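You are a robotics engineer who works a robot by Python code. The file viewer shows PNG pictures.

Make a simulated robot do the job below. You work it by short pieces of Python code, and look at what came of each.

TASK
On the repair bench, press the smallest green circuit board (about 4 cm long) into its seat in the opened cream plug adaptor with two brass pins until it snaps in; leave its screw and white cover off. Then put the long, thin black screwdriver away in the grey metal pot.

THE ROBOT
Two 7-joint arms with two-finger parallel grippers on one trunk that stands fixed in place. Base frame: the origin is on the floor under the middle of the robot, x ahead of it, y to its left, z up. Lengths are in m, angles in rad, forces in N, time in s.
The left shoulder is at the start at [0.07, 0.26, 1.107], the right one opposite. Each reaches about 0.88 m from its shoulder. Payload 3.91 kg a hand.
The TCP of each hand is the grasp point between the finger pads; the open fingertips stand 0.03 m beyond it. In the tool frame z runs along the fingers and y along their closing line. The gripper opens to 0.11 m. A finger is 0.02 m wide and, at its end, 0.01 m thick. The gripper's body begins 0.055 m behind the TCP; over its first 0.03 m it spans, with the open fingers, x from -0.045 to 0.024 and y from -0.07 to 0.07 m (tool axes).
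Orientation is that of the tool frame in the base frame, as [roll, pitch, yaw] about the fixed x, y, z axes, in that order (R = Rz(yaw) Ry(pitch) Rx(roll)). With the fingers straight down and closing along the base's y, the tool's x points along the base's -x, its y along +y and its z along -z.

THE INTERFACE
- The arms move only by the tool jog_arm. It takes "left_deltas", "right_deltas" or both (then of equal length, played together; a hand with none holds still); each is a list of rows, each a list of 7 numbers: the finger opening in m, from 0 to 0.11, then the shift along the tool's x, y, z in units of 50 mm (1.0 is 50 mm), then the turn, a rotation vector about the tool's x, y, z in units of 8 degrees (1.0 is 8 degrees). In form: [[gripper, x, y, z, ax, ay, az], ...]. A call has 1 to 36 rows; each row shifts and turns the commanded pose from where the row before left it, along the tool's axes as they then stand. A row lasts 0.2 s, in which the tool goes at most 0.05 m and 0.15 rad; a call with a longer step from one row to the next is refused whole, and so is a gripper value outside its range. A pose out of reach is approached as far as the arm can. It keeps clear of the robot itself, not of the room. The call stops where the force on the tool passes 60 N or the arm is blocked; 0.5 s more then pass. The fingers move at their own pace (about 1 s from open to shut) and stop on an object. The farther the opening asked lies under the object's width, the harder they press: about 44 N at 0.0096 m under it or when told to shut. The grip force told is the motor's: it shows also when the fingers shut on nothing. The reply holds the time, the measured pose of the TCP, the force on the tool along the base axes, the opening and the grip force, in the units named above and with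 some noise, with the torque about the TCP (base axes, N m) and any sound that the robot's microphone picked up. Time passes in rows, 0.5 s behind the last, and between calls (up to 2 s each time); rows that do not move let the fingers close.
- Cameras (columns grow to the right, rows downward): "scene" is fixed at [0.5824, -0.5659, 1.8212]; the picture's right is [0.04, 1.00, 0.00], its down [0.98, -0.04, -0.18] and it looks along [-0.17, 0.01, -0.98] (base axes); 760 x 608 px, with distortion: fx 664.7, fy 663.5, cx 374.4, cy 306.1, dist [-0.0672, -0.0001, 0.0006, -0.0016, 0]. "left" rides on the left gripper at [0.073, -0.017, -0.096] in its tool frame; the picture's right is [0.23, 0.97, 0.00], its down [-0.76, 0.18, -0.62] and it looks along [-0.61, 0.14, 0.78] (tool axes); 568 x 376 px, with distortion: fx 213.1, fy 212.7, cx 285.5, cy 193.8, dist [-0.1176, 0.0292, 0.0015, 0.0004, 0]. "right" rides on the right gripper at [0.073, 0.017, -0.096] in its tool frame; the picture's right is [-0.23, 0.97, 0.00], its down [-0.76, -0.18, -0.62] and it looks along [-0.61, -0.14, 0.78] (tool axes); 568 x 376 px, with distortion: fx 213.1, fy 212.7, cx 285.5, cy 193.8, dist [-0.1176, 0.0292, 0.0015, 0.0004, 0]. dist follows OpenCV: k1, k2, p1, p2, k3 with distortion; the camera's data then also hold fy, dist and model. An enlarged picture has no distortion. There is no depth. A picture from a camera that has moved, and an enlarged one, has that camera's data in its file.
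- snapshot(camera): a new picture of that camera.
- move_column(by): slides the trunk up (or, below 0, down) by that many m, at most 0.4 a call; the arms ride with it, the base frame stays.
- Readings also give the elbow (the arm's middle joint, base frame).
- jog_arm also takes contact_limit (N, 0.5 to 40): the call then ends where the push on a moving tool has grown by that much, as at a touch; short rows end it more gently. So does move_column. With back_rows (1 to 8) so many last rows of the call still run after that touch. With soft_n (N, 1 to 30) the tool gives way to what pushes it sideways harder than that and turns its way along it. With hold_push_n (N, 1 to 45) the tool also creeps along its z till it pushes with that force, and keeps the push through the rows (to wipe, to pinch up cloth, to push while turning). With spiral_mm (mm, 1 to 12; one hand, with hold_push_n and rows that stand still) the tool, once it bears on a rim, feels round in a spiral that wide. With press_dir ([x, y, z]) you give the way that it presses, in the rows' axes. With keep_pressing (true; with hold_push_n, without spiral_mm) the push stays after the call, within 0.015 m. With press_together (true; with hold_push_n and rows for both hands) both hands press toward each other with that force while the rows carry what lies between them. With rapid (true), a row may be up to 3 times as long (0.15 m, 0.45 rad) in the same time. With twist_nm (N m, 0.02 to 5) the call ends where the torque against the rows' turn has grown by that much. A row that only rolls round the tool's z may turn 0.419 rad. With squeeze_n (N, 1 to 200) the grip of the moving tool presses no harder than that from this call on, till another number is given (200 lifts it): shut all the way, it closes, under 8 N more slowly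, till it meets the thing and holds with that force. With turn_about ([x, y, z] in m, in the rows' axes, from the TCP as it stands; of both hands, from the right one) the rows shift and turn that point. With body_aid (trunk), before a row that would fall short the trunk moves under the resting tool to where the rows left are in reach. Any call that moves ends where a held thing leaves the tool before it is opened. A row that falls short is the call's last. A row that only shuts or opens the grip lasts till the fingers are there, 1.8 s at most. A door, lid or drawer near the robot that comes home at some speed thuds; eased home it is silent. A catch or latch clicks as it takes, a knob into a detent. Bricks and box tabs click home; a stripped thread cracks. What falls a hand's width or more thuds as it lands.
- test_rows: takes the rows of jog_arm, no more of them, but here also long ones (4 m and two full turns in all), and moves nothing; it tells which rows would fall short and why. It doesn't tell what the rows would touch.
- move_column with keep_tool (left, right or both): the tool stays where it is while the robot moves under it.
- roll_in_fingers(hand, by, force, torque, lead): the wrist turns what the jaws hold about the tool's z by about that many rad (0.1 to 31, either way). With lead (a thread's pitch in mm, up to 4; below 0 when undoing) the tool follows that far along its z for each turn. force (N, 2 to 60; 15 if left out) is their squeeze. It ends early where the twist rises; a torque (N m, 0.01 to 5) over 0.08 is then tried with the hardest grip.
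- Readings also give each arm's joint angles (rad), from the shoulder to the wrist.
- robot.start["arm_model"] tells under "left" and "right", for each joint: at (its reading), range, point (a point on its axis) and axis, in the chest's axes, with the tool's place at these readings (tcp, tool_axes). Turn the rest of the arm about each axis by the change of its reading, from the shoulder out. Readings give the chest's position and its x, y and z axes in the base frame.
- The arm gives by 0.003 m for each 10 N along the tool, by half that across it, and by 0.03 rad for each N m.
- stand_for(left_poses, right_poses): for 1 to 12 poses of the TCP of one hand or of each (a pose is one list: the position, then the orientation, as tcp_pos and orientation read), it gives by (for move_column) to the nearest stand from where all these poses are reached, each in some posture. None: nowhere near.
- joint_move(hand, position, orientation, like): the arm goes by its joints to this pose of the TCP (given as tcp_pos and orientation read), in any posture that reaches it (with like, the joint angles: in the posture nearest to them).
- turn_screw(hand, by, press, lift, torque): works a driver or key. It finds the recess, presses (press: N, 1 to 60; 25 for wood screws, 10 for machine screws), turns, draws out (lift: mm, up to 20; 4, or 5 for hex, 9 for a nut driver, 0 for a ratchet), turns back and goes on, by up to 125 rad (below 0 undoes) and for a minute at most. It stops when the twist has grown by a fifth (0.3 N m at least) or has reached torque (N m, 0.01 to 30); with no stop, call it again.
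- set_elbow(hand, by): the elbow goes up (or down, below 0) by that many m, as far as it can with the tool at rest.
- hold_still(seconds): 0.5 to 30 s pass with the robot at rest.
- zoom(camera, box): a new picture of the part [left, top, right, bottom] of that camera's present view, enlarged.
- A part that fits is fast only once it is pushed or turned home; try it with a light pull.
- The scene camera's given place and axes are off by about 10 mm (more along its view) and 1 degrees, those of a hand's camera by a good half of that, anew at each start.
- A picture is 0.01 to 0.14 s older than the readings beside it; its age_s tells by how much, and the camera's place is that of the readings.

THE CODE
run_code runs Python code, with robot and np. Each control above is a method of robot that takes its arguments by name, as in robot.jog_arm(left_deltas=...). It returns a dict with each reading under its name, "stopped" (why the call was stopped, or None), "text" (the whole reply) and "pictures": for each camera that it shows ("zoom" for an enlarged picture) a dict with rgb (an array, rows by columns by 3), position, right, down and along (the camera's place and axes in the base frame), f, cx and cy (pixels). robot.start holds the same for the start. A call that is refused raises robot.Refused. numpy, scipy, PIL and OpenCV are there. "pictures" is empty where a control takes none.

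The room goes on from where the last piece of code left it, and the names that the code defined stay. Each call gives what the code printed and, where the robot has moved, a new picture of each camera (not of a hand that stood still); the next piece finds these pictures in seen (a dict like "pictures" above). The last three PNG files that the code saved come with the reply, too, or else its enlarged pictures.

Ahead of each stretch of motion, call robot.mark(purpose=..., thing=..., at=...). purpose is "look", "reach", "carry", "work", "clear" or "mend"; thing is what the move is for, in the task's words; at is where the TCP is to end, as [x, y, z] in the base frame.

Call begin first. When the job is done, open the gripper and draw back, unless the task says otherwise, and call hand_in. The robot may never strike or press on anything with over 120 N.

Request:
begin()

```text
The code runs in /workdir/runs/start0.
t: 0.0
left_tcp_pos: [0.4557, -0.0338, 1.1847]
left_orientation: [3.14, 0.001, 3.141]
left_wrist_force: [-0.2, 0.4, 0.1]
left_ft_torque: [-0.02, 0.02, 0.02]
left_width: 0.11
left_gripper_force: 0.0
left_joint angles: [2.721, -0.192, -2.286, 1.433, -0.621, 1.23, -2.88]
left_elbow: [0.2412, 0.1655, 1.4333]
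right_tcp_pos: [0.4165, -0.4747, 1.1842]
right_orientation: [3.141, -0.001, 3.142]
right_wrist_force: [-0.6, 0.2, -0.5]
right_ft_torque: [0.03, -0.03, -0.01]
right_width: 0.1102
right_gripper_force: 0.1
right_joint angles: [-0.199, 2.56, 0.276, 1.63, -1.41, 0.951, 1.967]
right_elbow: [0.1629, -0.4587, 1.4183]
trunk travel left (down, up): [-0.617, 0.323]
chest position: [0.0006, 0.0009, 1.1079]
chest axes: [[1.0, 0.0, -0.0001], [0.0, 1.0, 0.0002], [0.0001, -0.0002, 1.0]]
at 0 s; pictures: scene, right, left
```

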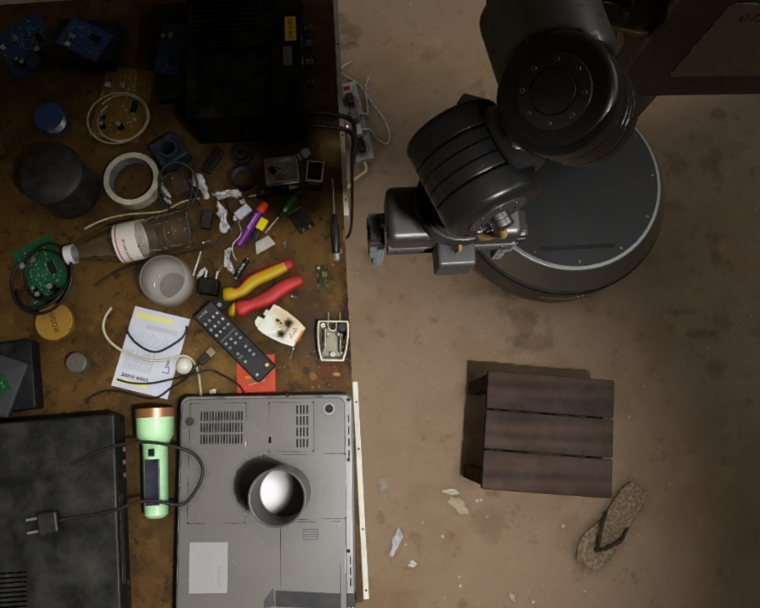

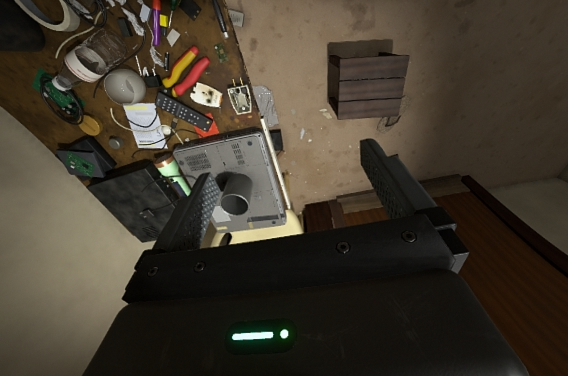

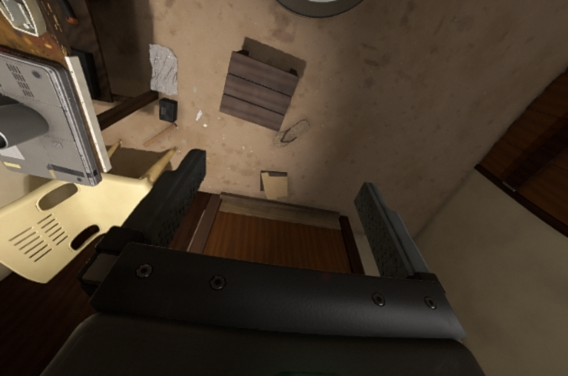

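```python
import numpy as np, cv2
from PIL import Image
print(robot.start.keys())
for k,v in robot.start['pictures'].items(): print(k,{a:b for a,b in v.items() if a!='rgb'})
print(robot.start['arm_model'])
Z={}
def zoom(cam,box,name):
    r=robot.zoom(camera=cam,box=box); p=r['pictures']['zoom']; Z[name]=p
    Image.fromarray(p['rgb']).save(name+'.png'); print(name,p['rgb'].shape,{a:b for a,b in p.items() if a!='rgb'})
    return p
zoom('scene',[250,240,370,380],'z1')
zoom('scene',[260,160,380,290],'z2')
zoom('scene',[190,420,370,570],'z3')
```

```text
dict_keys(['stopped', 'text', 't', 'left_tcp_pos', 'left_orientation', 'left_wrist_force', 'left_ft_torque', 'left_width', 'left_gripper_force', 'left_joint angles', 'left_elbow', 'right_tcp_pos', 'right_orientation', 'right_wrist_force', 'right_ft_torque', 'right_width', 'right_gripper_force', 'right_joint angles', 'right_elbow', 'trunk travel left (down, up)', 'chest position', 'chest axes', 'pictures', 'arm_model'])
scene {'position': array([ 0.5824, -0.5659,  1.8212]), 'right': array([0.0426, 0.9991, 0.    ]), 'down': array([ 0.9836, -0.042 , -0.1752]), 'along': array([-0.175 ,  0.0075, -0.9845]), 'f': 664.7, 'cx': 374.4, 'cy': 306.1, 'fy': 663.5, 'dist': array([-0.0672, -0.0001,  0.0006, -0.0016,  0.    ]), 'model': 'radial', 'age_s': 0.102}
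right {'position': array([ 0.3443, -0.4583,  1.2796]), 'right': array([ 2.266e-01,  9.740e-01, -7.000e-04]), 'down': array([ 0.761 , -0.1766,  0.6243]), 'along': array([ 0.6079, -0.1419, -0.7812]), 'f': 213.1, 'cx': 285.5, 'cy': 193.8, 'fy': 212.7, 'dist': array([-0.1176,  0.0292,  0.0015,  0.0004,  0.    ]), 'model': 'radial', 'age_s': 0.082}
left {'position': array([ 0.3822, -0.0508,  1.2787]), 'right': array([-0.2275,  0.9738,  0.002 ]), 'down': array([0.7625, 0.1768, 0.6224]), 'along': array([ 0.6056,  0.143 , -0.7828]), 'f': 213.1, 'cx': 285.5, 'cy': 193.8, 'fy': 212.7, 'dist': array([-0.1176,  0.0292,  0.0015,  0.0004,  0.    ]), 'model': 'radial', 'age_s': 0.094}
{'left': {'at': [2.72149, -0.19111, -2.28673, 1.43292, -0.62046, 1.23081, -2.87979], 'range': [[-1.15192, 2.96706], [-0.40143, 2.56563], [-2.56563, 2.56563], [0.03491, 2.51327], [-1.46608, 1.46608], [-2.00713, 2.00713], [-3.00197, 3.00197]], 'point': [[0.0699, 0.188, 0.0], [0.0699, 0.2604, 0.0], [0.1153, 0.2388, 0.1018], [0.2381, 0.1656, 0.3269], [0.3852, -0.0134, 0.2932], [0.4558, -0.0323, 0.2673], [0.4558, -0.0323, 0.2123]], 'axis': [[0.0, -1.0, 0.0002], [-0.9131, 0.0001, 0.4077], [-0.4003, 0.1898, -0.8965], [0.7398, 0.6443, -0.1939], [-0.3222, 0.0862, -0.9427], [0.2585, 0.966, 0.0], [0.0, 0.0, 1.0]], 'slides': [False, False, False, False, False, False, False], 'tcp': [0.4558, -0.0323, 0.0773], 'tool_axes': [[-1.0, -0.0004, 0.0], [-0.0004, 1.0, 0.0], [0.0, 0.0, -1.0]]}, 'right': {'at': [-0.19949, 2.56005, 0.27594, 1.63066, -1.4097, 0.9519, 1.96629], 'range': [[-1.15192, 2.96706], [-0.40143, 2.56563], [-2.56563, 2.56563], [0.03491, 2.51327], [-1.46608, 1.46608], [-2.00713, 2.00713], [-3.00197, 3.00197]], 'point': [[0.0699, -0.1875, 0.0001], [0.0699, -0.2599, 0.0001], [0.0887, -0.3222, 0.0931], [0.1627, -0.4607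, 0.3087], [0.3926, -0.4169, 0.3125], [0.417, -0.4752, 0.2675], [0.417, -0.4752, 0.2125]], 'axis': [[0.0, -1.0, 0.0002], [-0.9802, 0.0, 0.1981], [0.1656, -0.5492, 0.8191], [-0.1624, 0.8041, 0.5719], [0.2235, -0.5346, 0.815], [0.9226, 0.3857, 0.0], [0.0003, -0.0008, -1.0]], 'slides': [False, False, False, False, False, False, False], 'tcp': [0.4171, -0.4753, 0.0775], 'tool_axes': [[-1.0, -0.0006, -0.0003], [-0.0006, 1.0, -0.0008], [0.0003, -0.0008, -1.0]]}}
z1 (607, 760, 3) {'position': array([ 0.5824, -0.5659,  1.8212]), 'right': array([0.0426, 0.9991, 0.    ]), 'down': array([ 0.9836, -0.042 , -0.1752]), 'along': array([-0.175 ,  0.0075, -0.9845]), 'f': 2869.4, 'cx': 658.5, 'cy': 286.4, 'age_s': 0.102}
z2 (607, 760, 3) {'position': array([ 0.5824, -0.5659,  1.8212]), 'right': array([0.0426, 0.9991, 0.    ]), 'down': array([ 0.9836, -0.042 , -0.1752]), 'along': array([-0.175 ,  0.0075, -0.9845]), 'f': 3077.6, 'cx': 632.7, 'cy': 681.3, 'age_s': 0.102}
z3 (607, 760, 3) {'position': array([ 0.5824, -0.5659,  1.8212]), 'right': array([0.0426, 0.9991, 0.    ]), 'down': array([ 0.9836, -0.042 , -0.1752]), 'along': array([-0.175 ,  0.0075, -0.9845]), 'f': 2619.5, 'cx': 756.5, 'cy': -450.6, 'age_s': 0.102}
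at 0 s; pictures: z1.png, z2.png, z3.png
```

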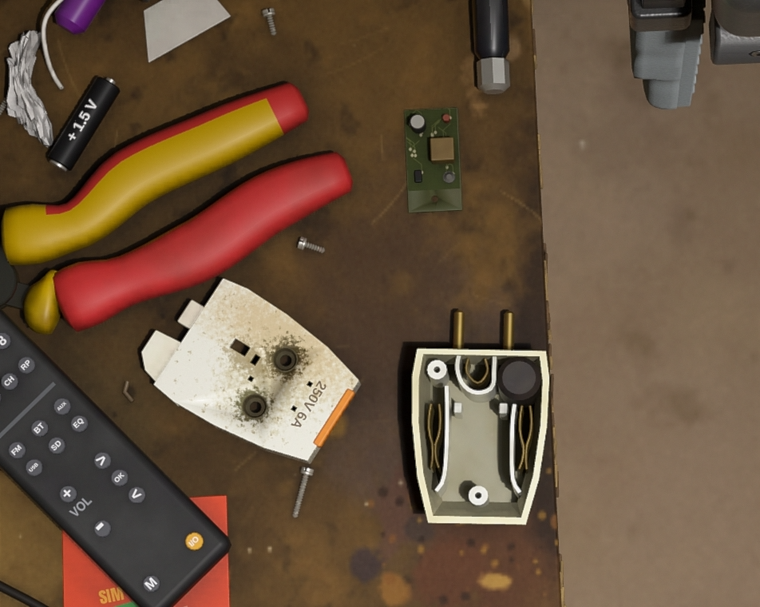

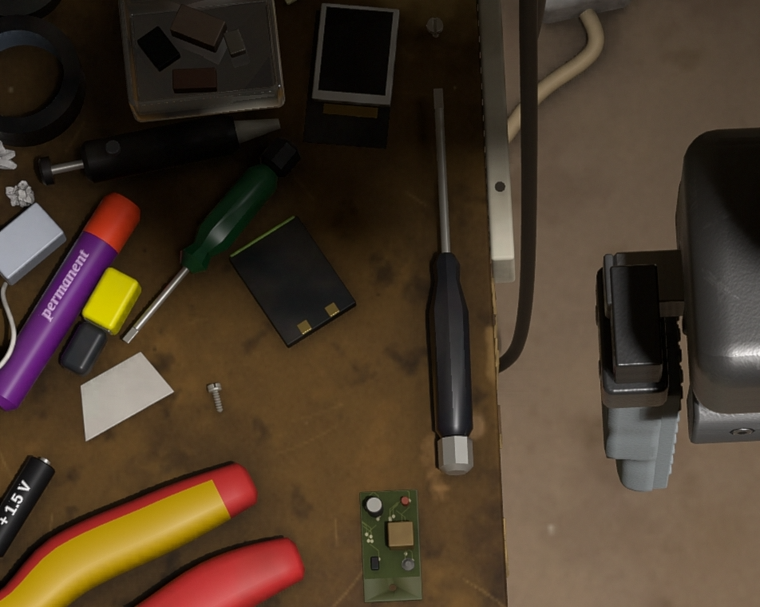

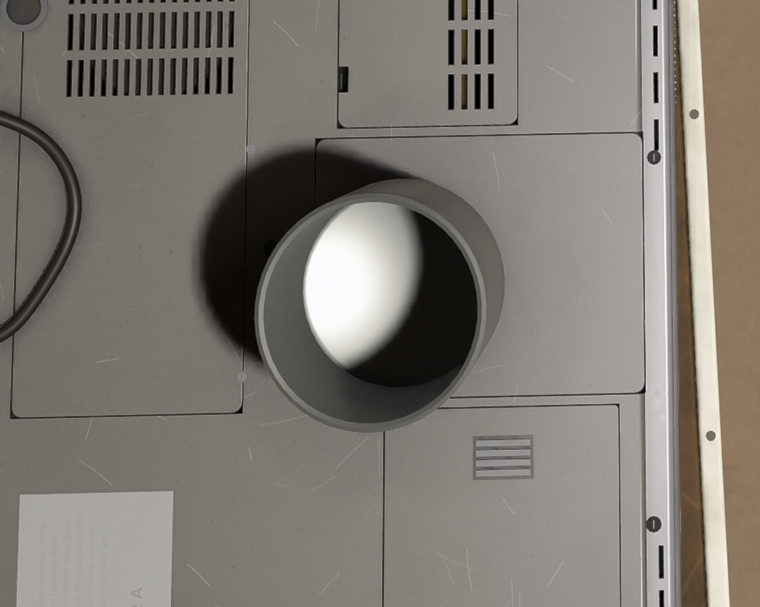

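```python
zoom('scene',[300,305,370,370],'z4')
zoom('scene',[300,258,345,295],'z5')
zoom('scene',[0,90,240,330],'z6')
```

```text
z4 (607, 760, 3) {'position': array([ 0.5824, -0.5659,  1.8212]), 'right': array([0.0426, 0.9991, 0.    ]), 'down': array([ 0.9836, -0.042 , -0.1752]), 'along': array([-0.175 ,  0.0075, -0.9845]), 'f': 6187.2, 'cx': 746.9, 'cy': 10.2, 'age_s': 0.102}
z5 (607, 760, 3) {'position': array([ 0.5824, -0.5659,  1.8212]), 'right': array([0.0426, 0.9991, 0.    ]), 'down': array([ 0.9836, -0.042 , -0.1752]), 'along': array([-0.175 ,  0.0075, -0.9845]), 'f': 10003.7, 'cx': 1161.0, 'cy': 749.7, 'age_s': 0.102}
z6 (607, 760, 3) {'position': array([ 0.5824, -0.5659,  1.8212]), 'right': array([0.0426, 0.9991, 0.    ]), 'down': array([ 0.9836, -0.042 , -0.1752]), 'along': array([-0.175 ,  0.0075, -0.9845]), 'f': 1630.6, 'cx': 991.0, 'cy': 547.1, 'age_s': 0.102}
at 0 s; pictures: z4.png, z5.png, z6.png
```

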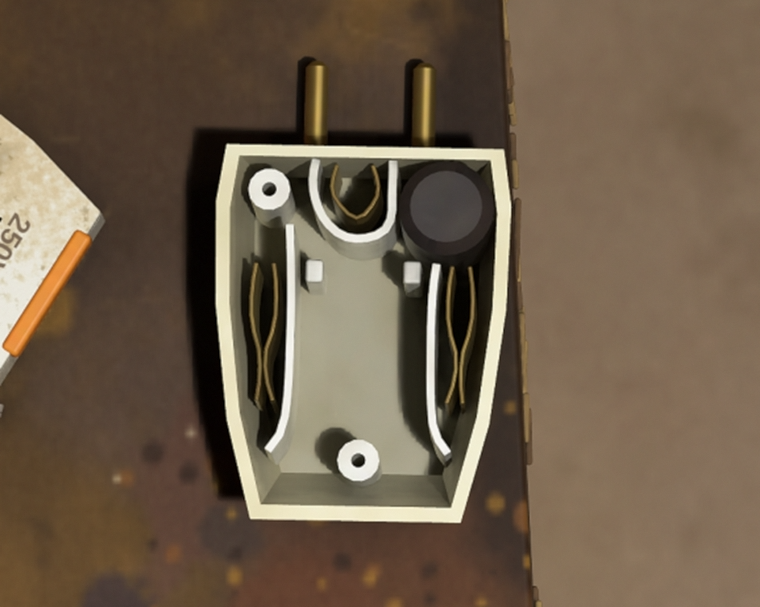

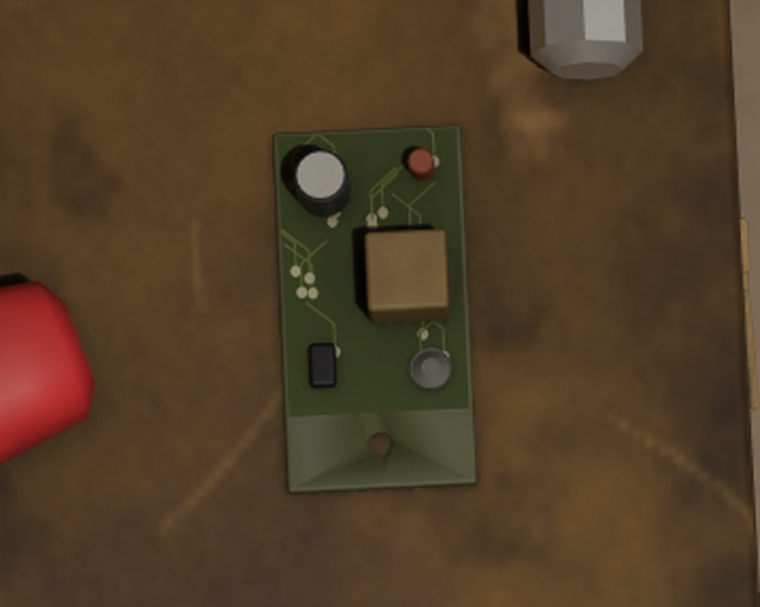

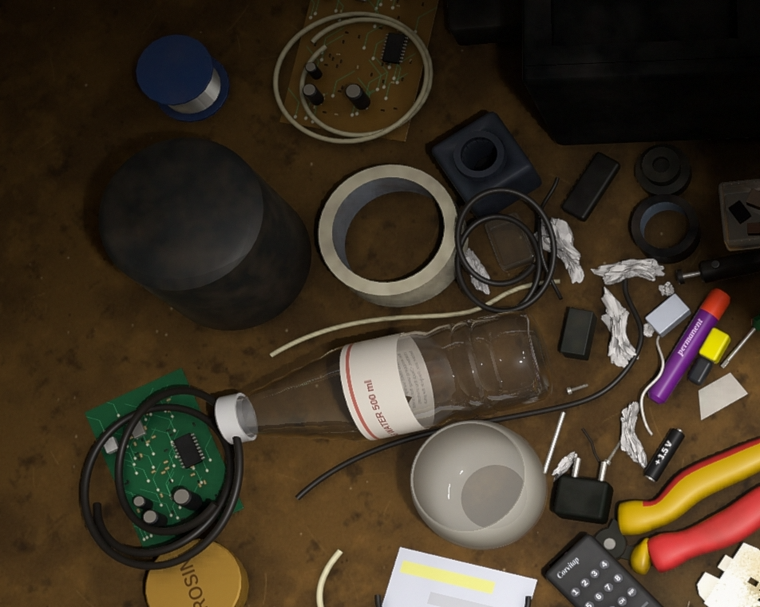

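```python
zoom('right',[195,30,285,120],'r1')
zoom('right',[190,150,280,230],'r2')
zoom('left',[0,0,90,60],'l1')
```

```text
r1 (377, 568, 3) {'position': array([ 0.3443, -0.4583,  1.2796]), 'right': array([ 2.266e-01,  9.740e-01, -7.000e-04]), 'down': array([ 0.761 , -0.1766,  0.6243]), 'along': array([ 0.6079, -0.1419, -0.7812]), 'f': 764.6, 'cx': 462.8, 'cy': 646.0, 'age_s': 0.082}
r2 (377, 568, 3) {'position': array([ 0.3443, -0.4583,  1.2796]), 'right': array([ 2.266e-01,  9.740e-01, -7.000e-04]), 'down': array([ 0.761 , -0.1766,  0.6243]), 'along': array([ 0.6079, -0.1419, -0.7812]), 'f': 972.5, 'cx': 521.0, 'cy': 206.8, 'age_s': 0.082}
l1 (377, 568, 3) {'position': array([ 0.3822, -0.0508,  1.2787]), 'right': array([-0.2275,  0.9738,  0.002 ]), 'down': array([0.7625, 0.1768, 0.6224]), 'along': array([ 0.6056,  0.143 , -0.7828]), 'f': 1132.3, 'cx': 1720.7, 'cy': 1178.3, 'age_s': 0.094}
at 0 s; pictures: r1.png, r2.png, l1.png
```

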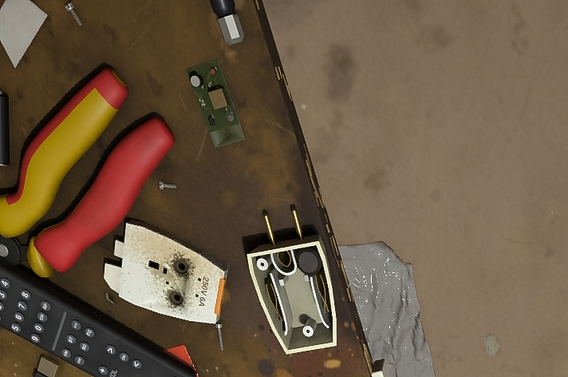

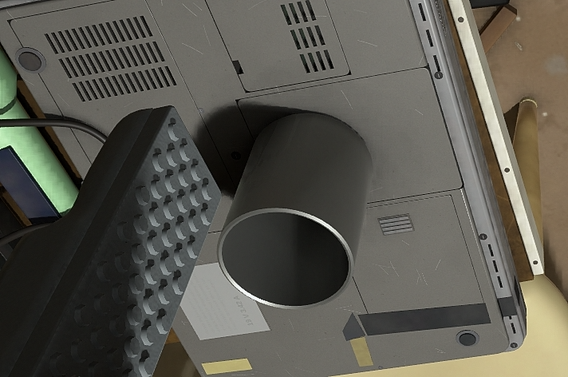

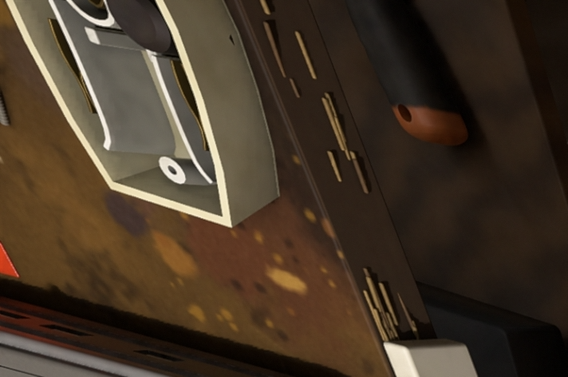

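```python
def ray(p,uv):
    u,v=uv
    if 'dist' in p:
        K=np.array([[p['f'],0,p['cx']],[0,p['fy'],p['cy']],[0,0,1]])
        x,y=cv2.undistortPointsIter(np.array([[[u,v]]],float),K,np.array(p['dist']),None,None,(3,100,1e-10))[0,0]
    else:
        x=(u-p['cx'])/p['f']; y=(v-p['cy'])/p['f']
    d=x*np.array(p['right'])+y*np.array(p['down'])+np.array(p['along'])
    return np.array(p['position']),d/np.linalg.norm(d)
def tri(*obs):
    A=np.zeros((3,3));b=np.zeros(3);rs=[]
    for n,uv in obs:
        o,d=ray(Z[n] if isinstance(n,str) else n,uv);M=np.eye(3)-np.outer(d,d);A+=M;b+=M@o;rs.append((o,M))
    X=np.linalg.solve(A,b)
    return X,[round(float(np.linalg.norm(M@(X-o)))*1000,1) for o,M in rs]
def onz(n,uv,z):
    o,d=ray(Z[n] if isinstance(n,str) else n,uv);return o+d*(z-o[2])/d[2]
def proj(n,X):
    p=Z[n] if isinstance(n,str) else n
    d=np.array(X)-p['position'];x=d@p['right']/(d@p['along']);y=d@p['down']/(d@p['along'])
    if 'dist' in p:
        k1,k2,p1,p2,k3=p['dist'];r2=x*x+y*y;s=1+k1*r2+k2*r2*r2
        x,y=x*s+2*p1*x*y+p2*(r2+2*x*x),y*s+p1*(r2+2*y*y)+2*p2*x*y
        return np.array([x*p['f']+p['cx'],y*p['fy']+p['cy']])
    return np.array([x*p['f']+p['cx'],y*p['f']+p['cy']])
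np.set_printoptions(precision=4,suppress=True)
for nm,o in dict(aTL=[('z4',(227,144)),('r1',(247,252))],aTR=[('z4',(503,149)),('r1',(320,241))],aBR=[('z4',(461,522)),('r1',(336,345))],aBL=[('z4',(249,518)),('r1',(287,354))],
  aBR3=[('z4',(461,522)),('r1',(336,345)),('l1',(231,226))],aBL3=[('z4',(249,518)),('r1',(287,354)),('l1',(110,187))],
  boss=[('z4',(358,460)),('r1',(307,331)),('l1',(172,169))],boss_rl=[('r1',(307,331)),('l1',(172,169))],boss_sl=[('z4',(358,460)),('l1',(172,169))],boss_sr=[('z4',(358,460)),('r1',(307,331))],
  bTL=[('z5',(274,133)),('r1',(187,67))],bTR=[('z5',(460,125)),('r1',(217,60))],bBR=[('z5',(476,483)),('r1',(245,140))],bBL=[('z5',(289,491)),('r1',(215,148))],
  trafo=[('z5',(406,270)),('r1',(218,99))],
  pot=[('z3',(371,312)),('r2',(285,257))],sd=[('z2',(456,470)),('r1',(234,42))]).items():
    print(nm,*tri(*o))
zoom('right',[208,38,234,70],'r3')
zoom('right',[222,74,256,118],'r4')
```

```text
aTL [ 0.4144 -0.6406  0.7068] [15.5, 15.5]
aTR [ 0.4184 -0.5885  0.7198] [16.1, 16.1]
aBR [ 0.4844 -0.5987  0.7232] [15.2, 15.2]
aBL [ 0.4828 -0.6367  0.7179] [15.8, 15.8]
aBR3 [ 0.4878 -0.5984  0.7225] [17.3, 13.5, 6.5]
aBL3 [ 0.4856 -0.6359  0.7213] [17.6, 14.4, 6.1]
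boss [ 0.4754 -0.617   0.7155] [17.2, 13.6, 6.4]
boss_rl [ 0.4772 -0.5998  0.7316] [1.8, 1.8]
boss_sl [ 0.4737 -0.6281  0.7082] [10.1, 10.1]
boss_sr [ 0.4723 -0.6175  0.7143] [15.2, 15.2]
bTL [ 0.3084 -0.6484  0.6585] [15.9, 15.9]
bTR [ 0.3104 -0.6253  0.6694] [15.7, 15.7]
bBR [ 0.3547 -0.6233  0.6791] [15.8, 15.8]
bBL [ 0.354  -0.6459  0.6732] [15.8, 15.8]
trafo [ 0.3295 -0.6313  0.6778] [15.9, 15.9]
pot [ 0.6881 -0.6985  0.8382] [12.9, 12.9]
sd [ 0.305  -0.6096  0.6763] [15.7, 15.7]
r3 (377, 568, 3) {'position': array([ 0.3443, -0.4583,  1.2796]), 'right': array([ 0.2266,  0.974 , -0.0007]), 'down': array([ 0.761 , -0.1766,  0.6243]), 'along': array([ 0.6079, -0.1419, -0.7812]), 'f': 2058.4, 'cx': 951.1, 'cy': 1635.9, 'age_s': 0.082}
r4 (377, 568, 3) {'position': array([ 0.3443, -0.4583,  1.2796]), 'right': array([ 0.2266,  0.974 , -0.0007]), 'down': array([ 0.761 , -0.1766,  0.6243]), 'along': array([ 0.6079, -0.1419, -0.7812]), 'f': 1640.3, 'cx': 656.8, 'cy': 972.2, 'age_s': 0.082}
at 0 s; pictures: r3.png, r4.png
```

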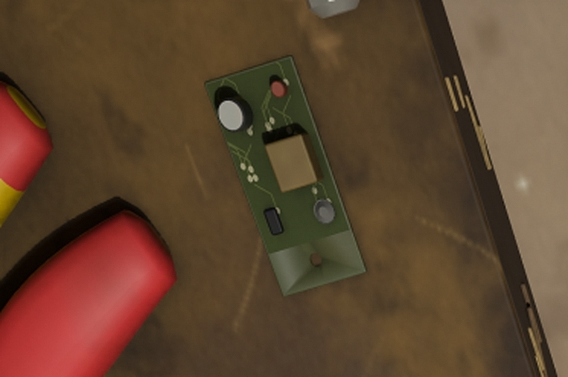

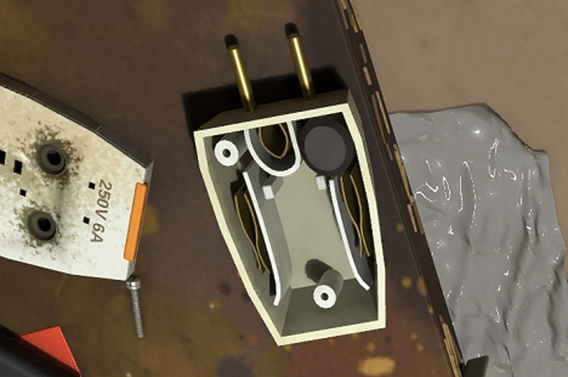

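```python
from scipy.spatial.transform import Rotation as Rot, Slerp
r=robot.snapshot(camera='right'); print(r.keys()); print(r['text'])
for i in range(4):
    r=robot.snapshot(camera='right'); print(r.get('right_tcp_pos'),r.get('right_orientation'),r['pictures']['right']['position'],r['pictures']['right']['along'])
zoom('right',[150,160,250,250],'fL0')
zoom('right',[340,125,450,225],'fR0')
zoom('scene',[355,170,535,290],'sg')
```

```text
dict_keys(['stopped', 'text', 'taken', 'pictures'])
taken
None None [ 0.3443 -0.4583  1.2796] [ 0.6079 -0.1419 -0.7812]
None None [ 0.3443 -0.4583  1.2796] [ 0.6079 -0.1419 -0.7812]
None None [ 0.3443 -0.4583  1.2796] [ 0.6079 -0.1419 -0.7812]
None None [ 0.3443 -0.4583  1.2796] [ 0.6079 -0.1419 -0.7812]
fL0 (377, 568, 3) {'position': array([ 0.3443, -0.4583,  1.2796]), 'right': array([ 0.2266,  0.974 , -0.0007]), 'down': array([ 0.761 , -0.1766,  0.6243]), 'along': array([ 0.6079, -0.1419, -0.7812]), 'f': 843.0, 'cx': 637.8, 'cy': 141.7, 'age_s': 0.082}
fR0 (377, 568, 3) {'position': array([ 0.3443, -0.4583,  1.2796]), 'right': array([ 0.2266,  0.974 , -0.0007]), 'down': array([ 0.761 , -0.1766,  0.6243]), 'along': array([ 0.6079, -0.1419, -0.7812]), 'f': 740.6, 'cx': -121.3, 'cy': 260.7, 'age_s': 0.082}
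sg (607, 760, 3) {'position': array([ 0.5824, -0.5659,  1.8212]), 'right': array([0.0426, 0.9991, 0.    ]), 'down': array([ 0.9836, -0.042 , -0.1752]), 'along': array([-0.175 ,  0.0075, -0.9845]), 'f': 2784.0, 'cx': 81.3, 'cy': 625.0, 'age_s': 0.102}
at 0 s; pictures: fL0.png, fR0.png, sg.png
```

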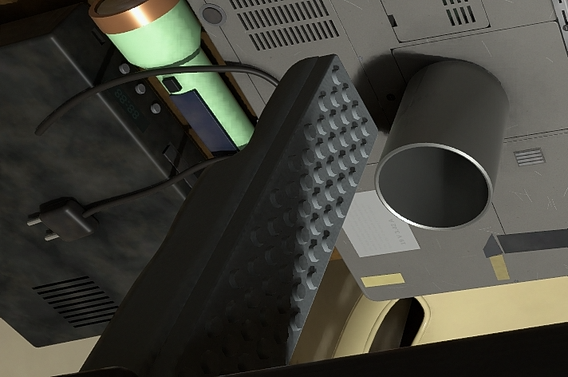

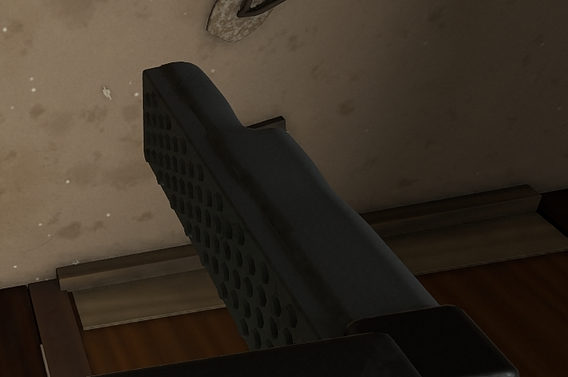

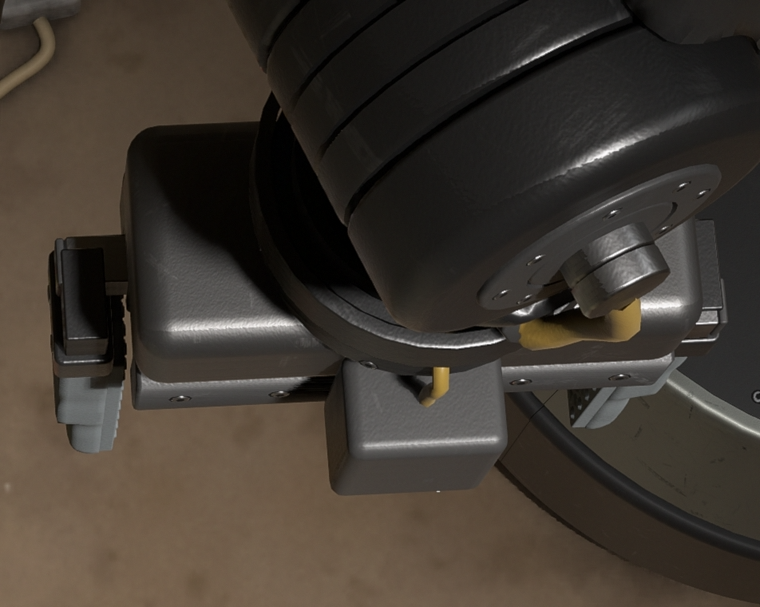

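```python
def RPY(o): return Rot.from_euler('xyz',o).as_matrix()
S=robot.start
p0=np.array(S['right_tcp_pos']);R0=RPY(S['right_orientation'])
pc=S['pictures']['right']
print(p0,S['right_orientation'])
print('cam in tool',R0.T@(pc['position']-p0),R0.T@pc['right'],R0.T@pc['down'],R0.T@pc['along'])
for n,s in(('fL0',-1),('fR0',1)):
    for x in(.01,-.01):
        print(n,x,proj(n,p0+R0@[x,s*.055,.03]))
for n,uv in [('fL0',(336,54)),('fL0',(378,131)),('fR0',(143,70)),('fR0',(145,160))]:
    print(n,R0.T@(onz(n,uv,p0[2]-.03)-p0))
for z in(.70,.715,.73):
    print(z,[onz('r3',uv,z) for uv in[(205,82),(293,55),(367,272),(286,296)]], np.linalg.norm(onz('r3',(205,82),z)-onz('r3',(286,296),z)))
RD=np.diag([-1.,1,-1])
def mkrows(poses,grips,p,R):
    rows=[]
    for (q,Q),g in zip(poses,grips):
        d=R.T@(q-p)/.05; w=Rot.from_matrix(R.T@Q).as_rotvec()/np.radians(8)
        rows.append([float(g),*map(float,d),*map(float,w)]);p,R=q,Q
    return rows
def line(p,R,q,Q,n,ease=True):
    w=Rot.from_matrix(R.T@Q).as_rotvec();out=[]
    for i in range(1,n+1):
        s=i/n
        if ease: s=s*s*(3-2*s)
        out.append((p+(np.array(q)-p)*s,R@Rot.from_rotvec(w*s).as_matrix()))
    return out
rows=mkrows(line(p0,R0,[.335,-.605,.75],RD,16),[.03]*16,p0,R0)
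print(robot.test_rows(right_deltas=rows)['text'])
```

```text
[ 0.4165 -0.4747  1.1842] [3.141, -0.001, 3.142]
cam in tool [ 0.0723  0.0165 -0.0953] [-0.227   0.9739  0.0011] [-0.7603 -0.1765 -0.6252] [-0.6086 -0.1426  0.7805]
fL0 0.01 [318.0298  35.594 ]
fL0 -0.01 [366.8603 124.8493]
fR0 0.01 [173.1677  45.8185]
fR0 -0.01 [171.6079 143.2698]
fL0 [ 0.0058 -0.0536  0.03  ]
fL0 [-0.0118 -0.0535  0.03  ]
fR0 [0.0066 0.0498 0.03  ]
fR0 [-0.0127  0.05    0.03  ]
0.7 [array([ 0.3218, -0.6257,  0.7   ]), array([ 0.3218, -0.6044,  0.7   ]), array([ 0.3634, -0.6045,  0.7   ]), array([ 0.3635, -0.6251,  0.7   ])] 0.041745253166182064
0.715 [array([ 0.3223, -0.6213,  0.715 ]), array([ 0.3223, -0.6006,  0.715 ]), array([ 0.3629, -0.6007,  0.715 ]), array([ 0.363 , -0.6208,  0.715 ])] 0.04066488947140515
0.73 [array([ 0.3229, -0.617 ,  0.73  ]), array([ 0.3229, -0.5968,  0.73  ]), array([ 0.3624, -0.5969,  0.73  ]), array([ 0.3625, -0.6164,  0.73  ])] 0.03958452577662811
every row is in reach
at 0 s; pictures: scene
```

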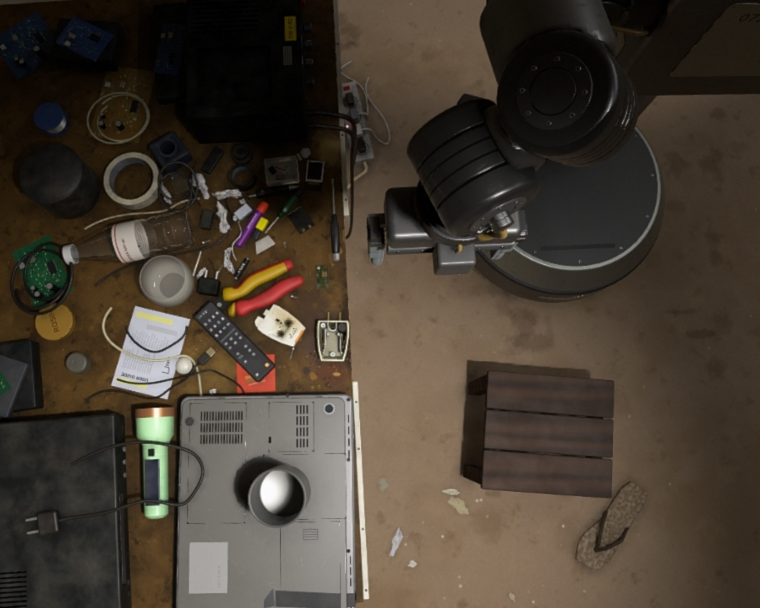

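```python
V={}
def tiles(name,pose,xs=(0,568),ys=(0,260),w=142,h=94):
    out=[]
    for x in np.arange(xs[0],xs[1]-20,w*.9):
        for y in np.arange(ys[0],ys[1]-20,h*.9):
            x0=min(int(x),568-w);y0=min(int(y),376-h)
            out.append(robot.zoom(camera='right',box=[x0,y0,x0+w,y0+h])['pictures']['zoom'])
    V[name]=dict(tiles=out,pose=pose);print(name,len(out))
tiles('v0',(p0,R0),xs=(30,310),ys=(0,245),w=96,h=64)
ST=[]
for x in range(0,380,115):
    for y in range(0,600,92):
        y0=min(y,608-101)
        ST.append(robot.zoom(camera='scene',box=[x,y0,x+127,y0+101])['pictures']['zoom'])
cmd=dict(p=p0.copy(),R=R0.copy(),g=.11)
LOG=[]
def go(poses,grips,**kw):
    if np.isscalar(grips): grips=[grips]*len(poses)
    rows=mkrows(poses,grips,cmd['p'],cmd['R'])
    r=robot.jog_arm(right_deltas=rows,**kw);LOG.append(r)
    cmd.update(p=np.array(poses[-1][0]),R=poses[-1][1],g=grips[-1])
    if r['stopped']: cmd.update(p=np.array(r['right_tcp_pos']),R=RPY(r['right_orientation']))
    print('\n'.join(l for l in r['text'].split('\n') if not l.startswith('left')));print('stopped',r['stopped'],'cmd',cmd['p'])
    return r
def pose(r): return np.array(r['right_tcp_pos']),RPY(r['right_orientation'])
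tgt=[.345,-.608,.87]
robot.mark(purpose='reach',thing='smallest green circuit board',at=tgt)
r=go(line(cmd['p'],cmd['R'],tgt,RD,13),list(np.linspace(.10,.036,13)))
tiles('v1',pose(r))
zoom('right',[200,10,330,100],'v1b')
zoom('right',[220,100,350,190],'v1a')
```

```text
v0 16
t: 3.1
right_tcp_pos: [0.3473, -0.6091, 0.8692]
right_orientation: [3.141, 0.001, 3.142]
right_wrist_force: [-0.6, -1.0, 0.0]
right_ft_torque: [0.0, 0.03, -0.01]
right_width: 0.0356
right_gripper_force: 0.2
right_joint angles: [-0.206, 1.937, -0.162, 1.871, -1.103, 0.232, 1.936]
right_elbow: [0.1266, -0.6168, 1.227]
right joints allow a turn about the tool's z of: [1.047, -5.236]
trunk travel left (down, up): [-0.617, 0.323]
chest position: [0.0008, 0.0009, 1.1081]
chest axes: [[1.0, 0.0, -0.0002], [0.0, 1.0, 0.0003], [0.0002, -0.0003, 1.0]]
stopped None cmd [ 0.345 -0.608  0.87 ]
v1 15
v1b (377, 568, 3) {'position': array([ 0.2754, -0.5918,  0.9655]), 'right': array([0.2274, 0.9738, 0.0001]), 'down': array([ 0.7603, -0.1776,  0.6248]), 'along': array([ 0.6085, -0.1421, -0.7808]), 'f': 742.5, 'cx': 364.3, 'cy': 712.8, 'age_s': 0.101}
v1a (377, 568, 3) {'position': array([ 0.2754, -0.5918,  0.9655]), 'right': array([0.2274, 0.9738, 0.0001]), 'down': array([ 0.7603, -0.1776,  0.6248]), 'along': array([ 0.6085, -0.1421, -0.7808]), 'f': 855.7, 'cx': 286.2, 'cy': 391.7, 'age_s': 0.101}
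at 3 s; pictures: scene, right, v1b.png, v1a.png
```

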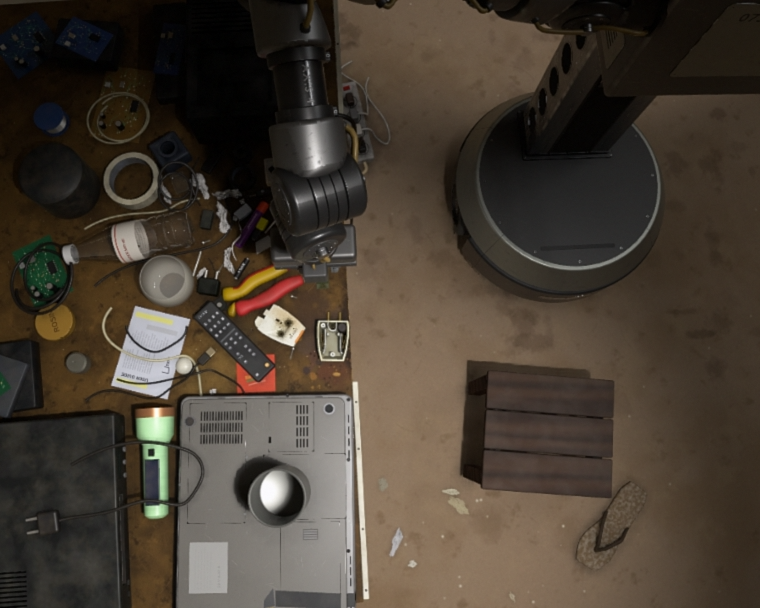

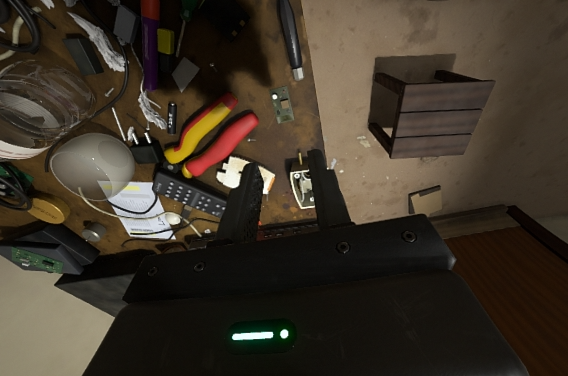

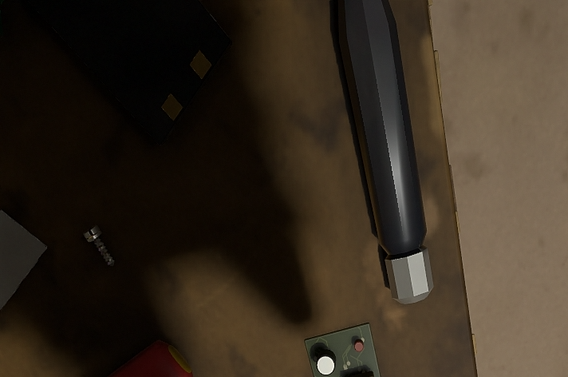

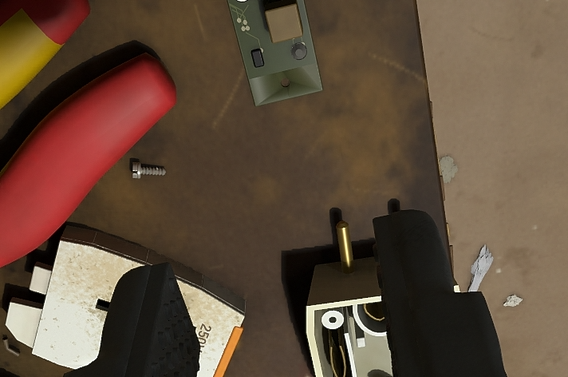

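```python
zoom('right',[255,82,310,128],'v1b')
zoom('right',[270,160,340,215],'v1a')
zoom('right',[235,140,335,205],'v1f')
```

```text
v1b (377, 568, 3) {'position': array([ 0.2754, -0.5918,  0.9655]), 'right': array([0.2274, 0.9738, 0.0001]), 'down': array([ 0.7603, -0.1776,  0.6248]), 'along': array([ 0.6085, -0.1421, -0.7808]), 'f': 1618.4, 'cx': 308.0, 'cy': 883.7, 'age_s': 0.101}
v1a (377, 568, 3) {'position': array([ 0.2754, -0.5918,  0.9655]), 'right': array([0.2274, 0.9738, 0.0001]), 'down': array([ 0.7603, -0.1776,  0.6248]), 'along': array([ 0.6085, -0.1421, -0.7808]), 'f': 1442.3, 'cx': 150.4, 'cy': 231.7, 'age_s': 0.101}
v1f (377, 568, 3) {'position': array([ 0.2754, -0.5918,  0.9655]), 'right': array([0.2274, 0.9738, 0.0001]), 'down': array([ 0.7603, -0.1776,  0.6248]), 'along': array([ 0.6085, -0.1421, -0.7808]), 'f': 1192.2, 'cx': 286.8, 'cy': 309.9, 'age_s': 0.101}
at 3 s; pictures: v1b.png, v1a.png, v1f.png
```

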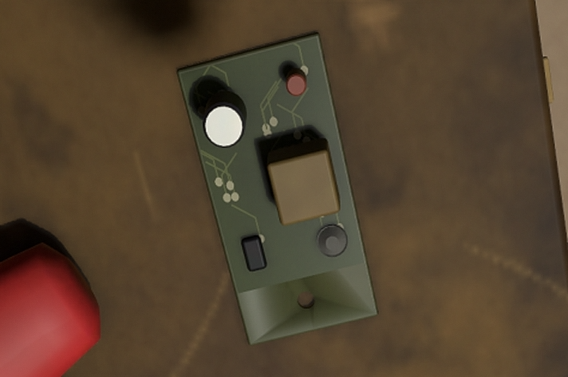

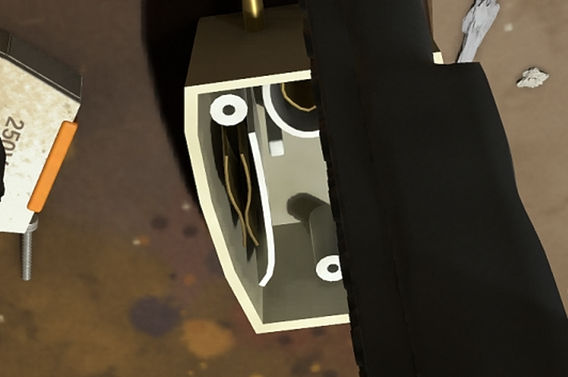

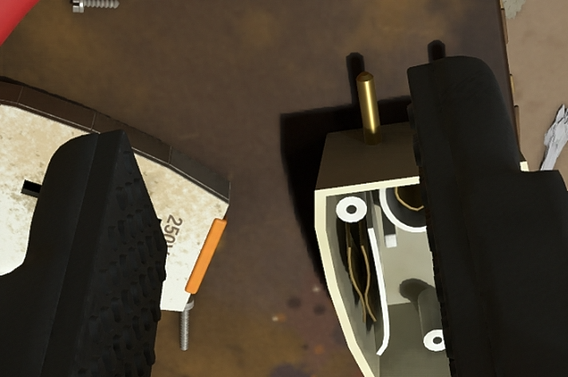

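```python
from scipy.optimize import least_squares
def axes(p):
    M=np.array([p['right'],p['down'],p['along']]).T;U,_,Vt=np.linalg.svd(M);return U@Vt
X0,X1,Y0,Y1,RES=.15,.85,-.98,-.52,.0003
def ortho(ts,z=.72):
    xs=np.arange(X0,X1,RES);ys=np.arange(Y0,Y1,RES)
    G=np.stack([*np.meshgrid(xs,ys,indexing='ij'),np.full((len(xs),len(ys)),z)],-1)
    c=(G-ts[0]['position'])@axes(ts[0]);x=c[...,0]/c[...,2];y=c[...,1]/c[...,2]
    img=np.zeros(G.shape,np.uint8);best=np.zeros(x.shape)
    for p in ts:
        u=(x*p['f']+p['cx']).astype('f4');v=(y*p['f']+p['cy']).astype('f4');h,w=p['rgb'].shape[:2]
        m=np.minimum(np.minimum(u,w-1-u),np.minimum(v,h-1-v))
        k=m>best
        if k.any(): img[k]=cv2.remap(p['rgb'],u,v,cv2.INTER_LINEAR)[k];best[k]=m[k]
    return img
O={'v0':ortho(V['v0']['tiles']),'v1':ortho(V['v1']['tiles']),'s':ortho(ST)}
CAM={'v0':V['v0']['tiles'][0],'v1':V['v1']['tiles'][0],'s':ST[0]}
sift=cv2.SIFT_create(contrastThreshold=.015);F={}
def feats(n):
    g=cv2.cvtColor(O[n],cv2.COLOR_RGB2GRAY);g=(255*(g/255.)**.6).astype('u1');g=cv2.GaussianBlur(g,(0,0),.8)
    k,d=sift.detectAndCompute(g,None);P=np.array([[X0+(q.pt[1]-.25)*RES,Y0+(q.pt[0]-.25)*RES,.72] for q in k])
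    c=(P-CAM[n]['position'])@axes(CAM[n]);F[n]=(P,c/np.linalg.norm(c,axis=1)[:,None],d,np.array([q.size for q in k]))
for n in O: feats(n)
def match(a,b):
    m=cv2.BFMatcher().knnMatch(F[a][2],F[b][2],k=2)
    return {x.queryIdx:x.trainIdx for x,y in m if x.distance<.72*y.distance and np.linalg.norm(F[a][0][x.queryIdx]-F[b][0][x.trainIdx])<.06 and F[a][3][x.queryIdx]<25}
M01=match('v0','v1');M0s=match('v0','s');M1s=match('v1','s')
T3=[(i,M01[i],M0s[i]) for i in M01 if i in M0s]
print(len(M01),len(M0s),len(M1s),len(T3))
Image.fromarray(np.hstack([O[k] for k in O])).resize((1500,760)).save('o.png')
```

```text
513 639 292 187
at 3 s; pictures: o.png
```

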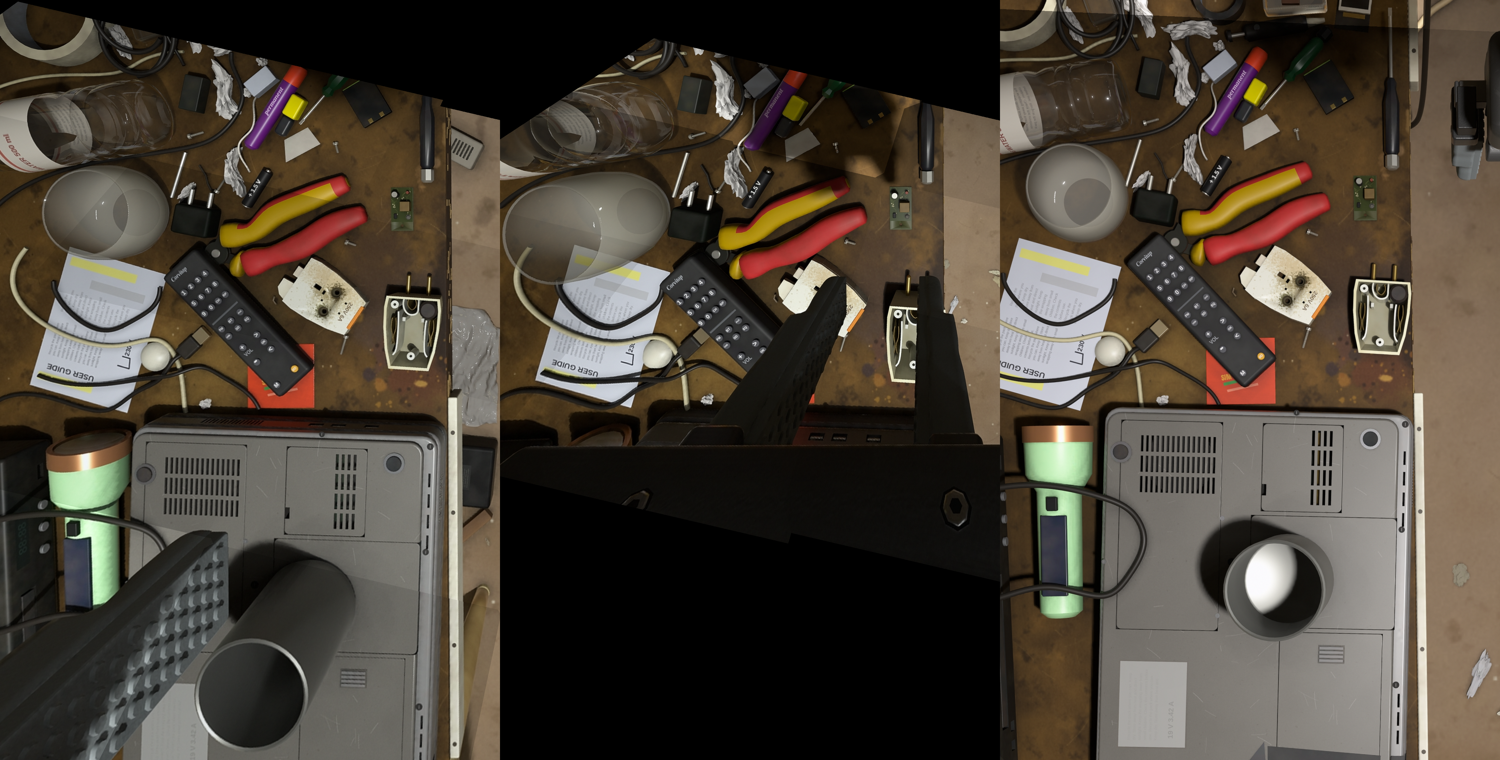

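```python
CT=np.array([.0726,.0169,-.0958])
CR=axes(dict(right=R0.T@pc['right'],down=R0.T@pc['down'],along=R0.T@pc['along']))
p1,R1=V['v1']['pose'];CR1=R1.T@axes(CAM['v1']);print(Rot.from_matrix(CR.T@CR1).as_rotvec())
CR=Rot.from_matrix([CR,CR1]).mean().as_matrix()
def cdir(n,uv):
    p=Z[n];d=np.array([(uv[0]-p['cx'])/p['f'],(uv[1]-p['cy'])/p['f'],1]);return d/np.linalg.norm(d)
FING=[(cdir('fL0',(336,54)),1,-1,.11),(cdir('fL0',(378,131)),-1,-1,.11),(cdir('fR0',(143,70)),1,1,.11),(cdir('fR0',(145,160)),-1,1,.11),
      (cdir('v1f',(122,130)),1,-1,.036),(cdir('v1f',(167,250)),-1,-1,.036),(cdir('v1f',(407,69)),1,1,.036)]
def tracks(names):
    par={}
    def fd(a):
        while par.setdefault(a,a)!=a:a=par[a]
        return a
    for i,a in enumerate(names):
        for b in names[i+1:]:
            for x,y in match(a,b).items(): par[fd((a,x))]=fd((b,y))
    G={}
    for k in list(par): G.setdefault(fd(k),[]).append(k)
    D=[];
    for g in G.values():
        if len({n for n,_ in g})!=len(g):continue
        d=np.zeros((len(names),3))
        for n,i in g:d[names.index(n)]=F[n][1][i]
        D.append(d)
    return np.array(D)
rv=lambda w:Rot.from_rotvec(w).as_matrix()
def cams(x,names):
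    out=[]
    for i,n in enumerate(names):
        e=x[9+6*i:15+6*i];A=axes(CAM[n]);o=CAM[n]['position']
        if n=='s': out.append((o+e[:3],rv(e[3:])@A))
        else:
            Rt=A@CR.T;out.append((o+Rt@x[:3]+e[:3],rv(e[3:])@A@rv(x[3:6])))
    return out
def triD(C,D):
    m=np.linalg.norm(D,axis=2)>0;o=np.array([c[0] for c in C]);d=np.einsum('vij,nvj->nvi',np.array([c[1] for c in C]),D)
    w=m/(o[:,2]-.6)[None]
    Mx=(np.eye(3)-d[...,None]*d[...,None,:])
    A=(Mx*w[...,None,None]**2);X=np.linalg.solve(A.sum(1)+1e-12*np.eye(3),np.einsum('nvij,vj->ni',A,o)[...,None])[...,0]
    return X,np.einsum('nvij,nvj->nvi',Mx,X[:,None]-o)*w[...,None],m
def BA(names,D,x=None,ztab=None):
    if x is None: x=np.zeros(9+6*len(names));x[6]=.0095;x[8]=.72
    keep=np.ones(len(D),bool);flat=np.zeros(len(D),bool)
    def res(x):
        X,E,m=triD(cams(x,names),D[keep]);r=E[m].ravel()/.0005;r=np.sign(r)*np.sqrt(np.log1p(r*r))
        t=(X[flat[keep],2]-x[8])/.001;t=np.sign(t)*np.sqrt(np.log1p(t*t))
        f=[]
        for d,sx,sy,w in FING:
            v=(CR@rv(x[3:6])).T@(np.array([sx*x[6],sy*(w/2+x[7]),.03])-CT-x[:3]);f+=list((v/np.linalg.norm(v)-d)/.002)
        pr=[*(x[:3]/.006),*(x[3:6]/.01),(x[6]-.0098)/.0005,x[7]/.0005,(x[8]-.72)/.1 if ztab is None else (x[8]-ztab)/.0005]
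        for i,n in enumerate(names):
            e=x[9+6*i:15+6*i];pr+=[*(e[:3]/(.015 if n=='s' else .0004)),*(e[3:]/(.02 if n=='s' else .001))]
        return np.r_[r,t,f,pr]
    for it,th in enumerate((.01,.003,.0012,.001,.001)):
        x=least_squares(res,x,x_scale=.001,max_nfev=60).x
        X,E,m=triD(cams(x,names),D);e=np.linalg.norm(E,axis=2).max(1);keep=e<th
        if it>=1:
            c=keep&(m.sum(1)>=3)&(X[:,2]<.745)&(X[:,2]>.69);P=X[c];best=None;rng=np.random.default_rng(0)
            for _ in range(3000):
                q=P[rng.choice(len(P),3,replace=False)]
                try: a=np.linalg.solve(np.c_[q[:,:2],np.ones(3)],q[:,2])
                except: continue
                if abs(a[:2]).max()>.025: continue
                dz=P[:,2]-np.c_[P[:,:2],np.ones(len(P))]@a;s=(abs(dz)<.0008).sum()-2*(dz<-.003).sum()
                if best is None or s>best[0]:best=(s,a)
            flat=c&(abs(X[:,2]-np.c_[X[:,:2],np.ones(len(X))]@best[1])<.0012);print(best,flat.sum())
        print(it,keep.sum(),np.median(e[keep]),x[:9])
    print(x[9:].reshape(-1,6));return x,X,keep,flat
names=['s','v0','v1'];D=tracks(names);xb,XX,keep,flat=BA(names,D)
```

```text
[ 0.0012 -0.0003  0.0009]
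0 954 7.315351823695374e-05 [ 0.0087  0.0033 -0.0081 -0.0056 -0.0019  0.0022  0.0099  0.0005  0.72  ]
(np.int64(74), array([ 0.0011, -0.0013,  0.7198])) 77
1 933 7.140857642180583e-05 [ 0.0086  0.0032 -0.008  -0.0048 -0.0014  0.0012  0.0099  0.0005  0.72  ]
(np.int64(75), array([0.0021, 0.0012, 0.7209])) 77
2 914 6.712269642773357e-05 [ 0.0084  0.0029 -0.0081 -0.0031  0.0003  0.0004  0.0099  0.0004  0.7208]
(np.int64(75), array([0.002 , 0.0012, 0.7209])) 75
3 911 6.660274389355392e-05 [ 0.0083  0.0029 -0.0081 -0.0031  0.0003  0.0004  0.0099  0.0004  0.7206]
(np.int64(75), array([0.0021, 0.0012, 0.7208])) 75
4 911 6.625574485094393e-05 [ 0.0083  0.0029 -0.0081 -0.0032  0.0001  0.0004  0.0099  0.0004  0.7207]
[[ 0.0067  0.0015 -0.0186  0.0275  0.0063 -0.0094]
 [ 0.     -0.      0.      0.0002 -0.      0.0001]
 [-0.      0.      0.     -0.0002 -0.     -0.    ]]
at 3 s; pictures: none, as the robot has not moved
```

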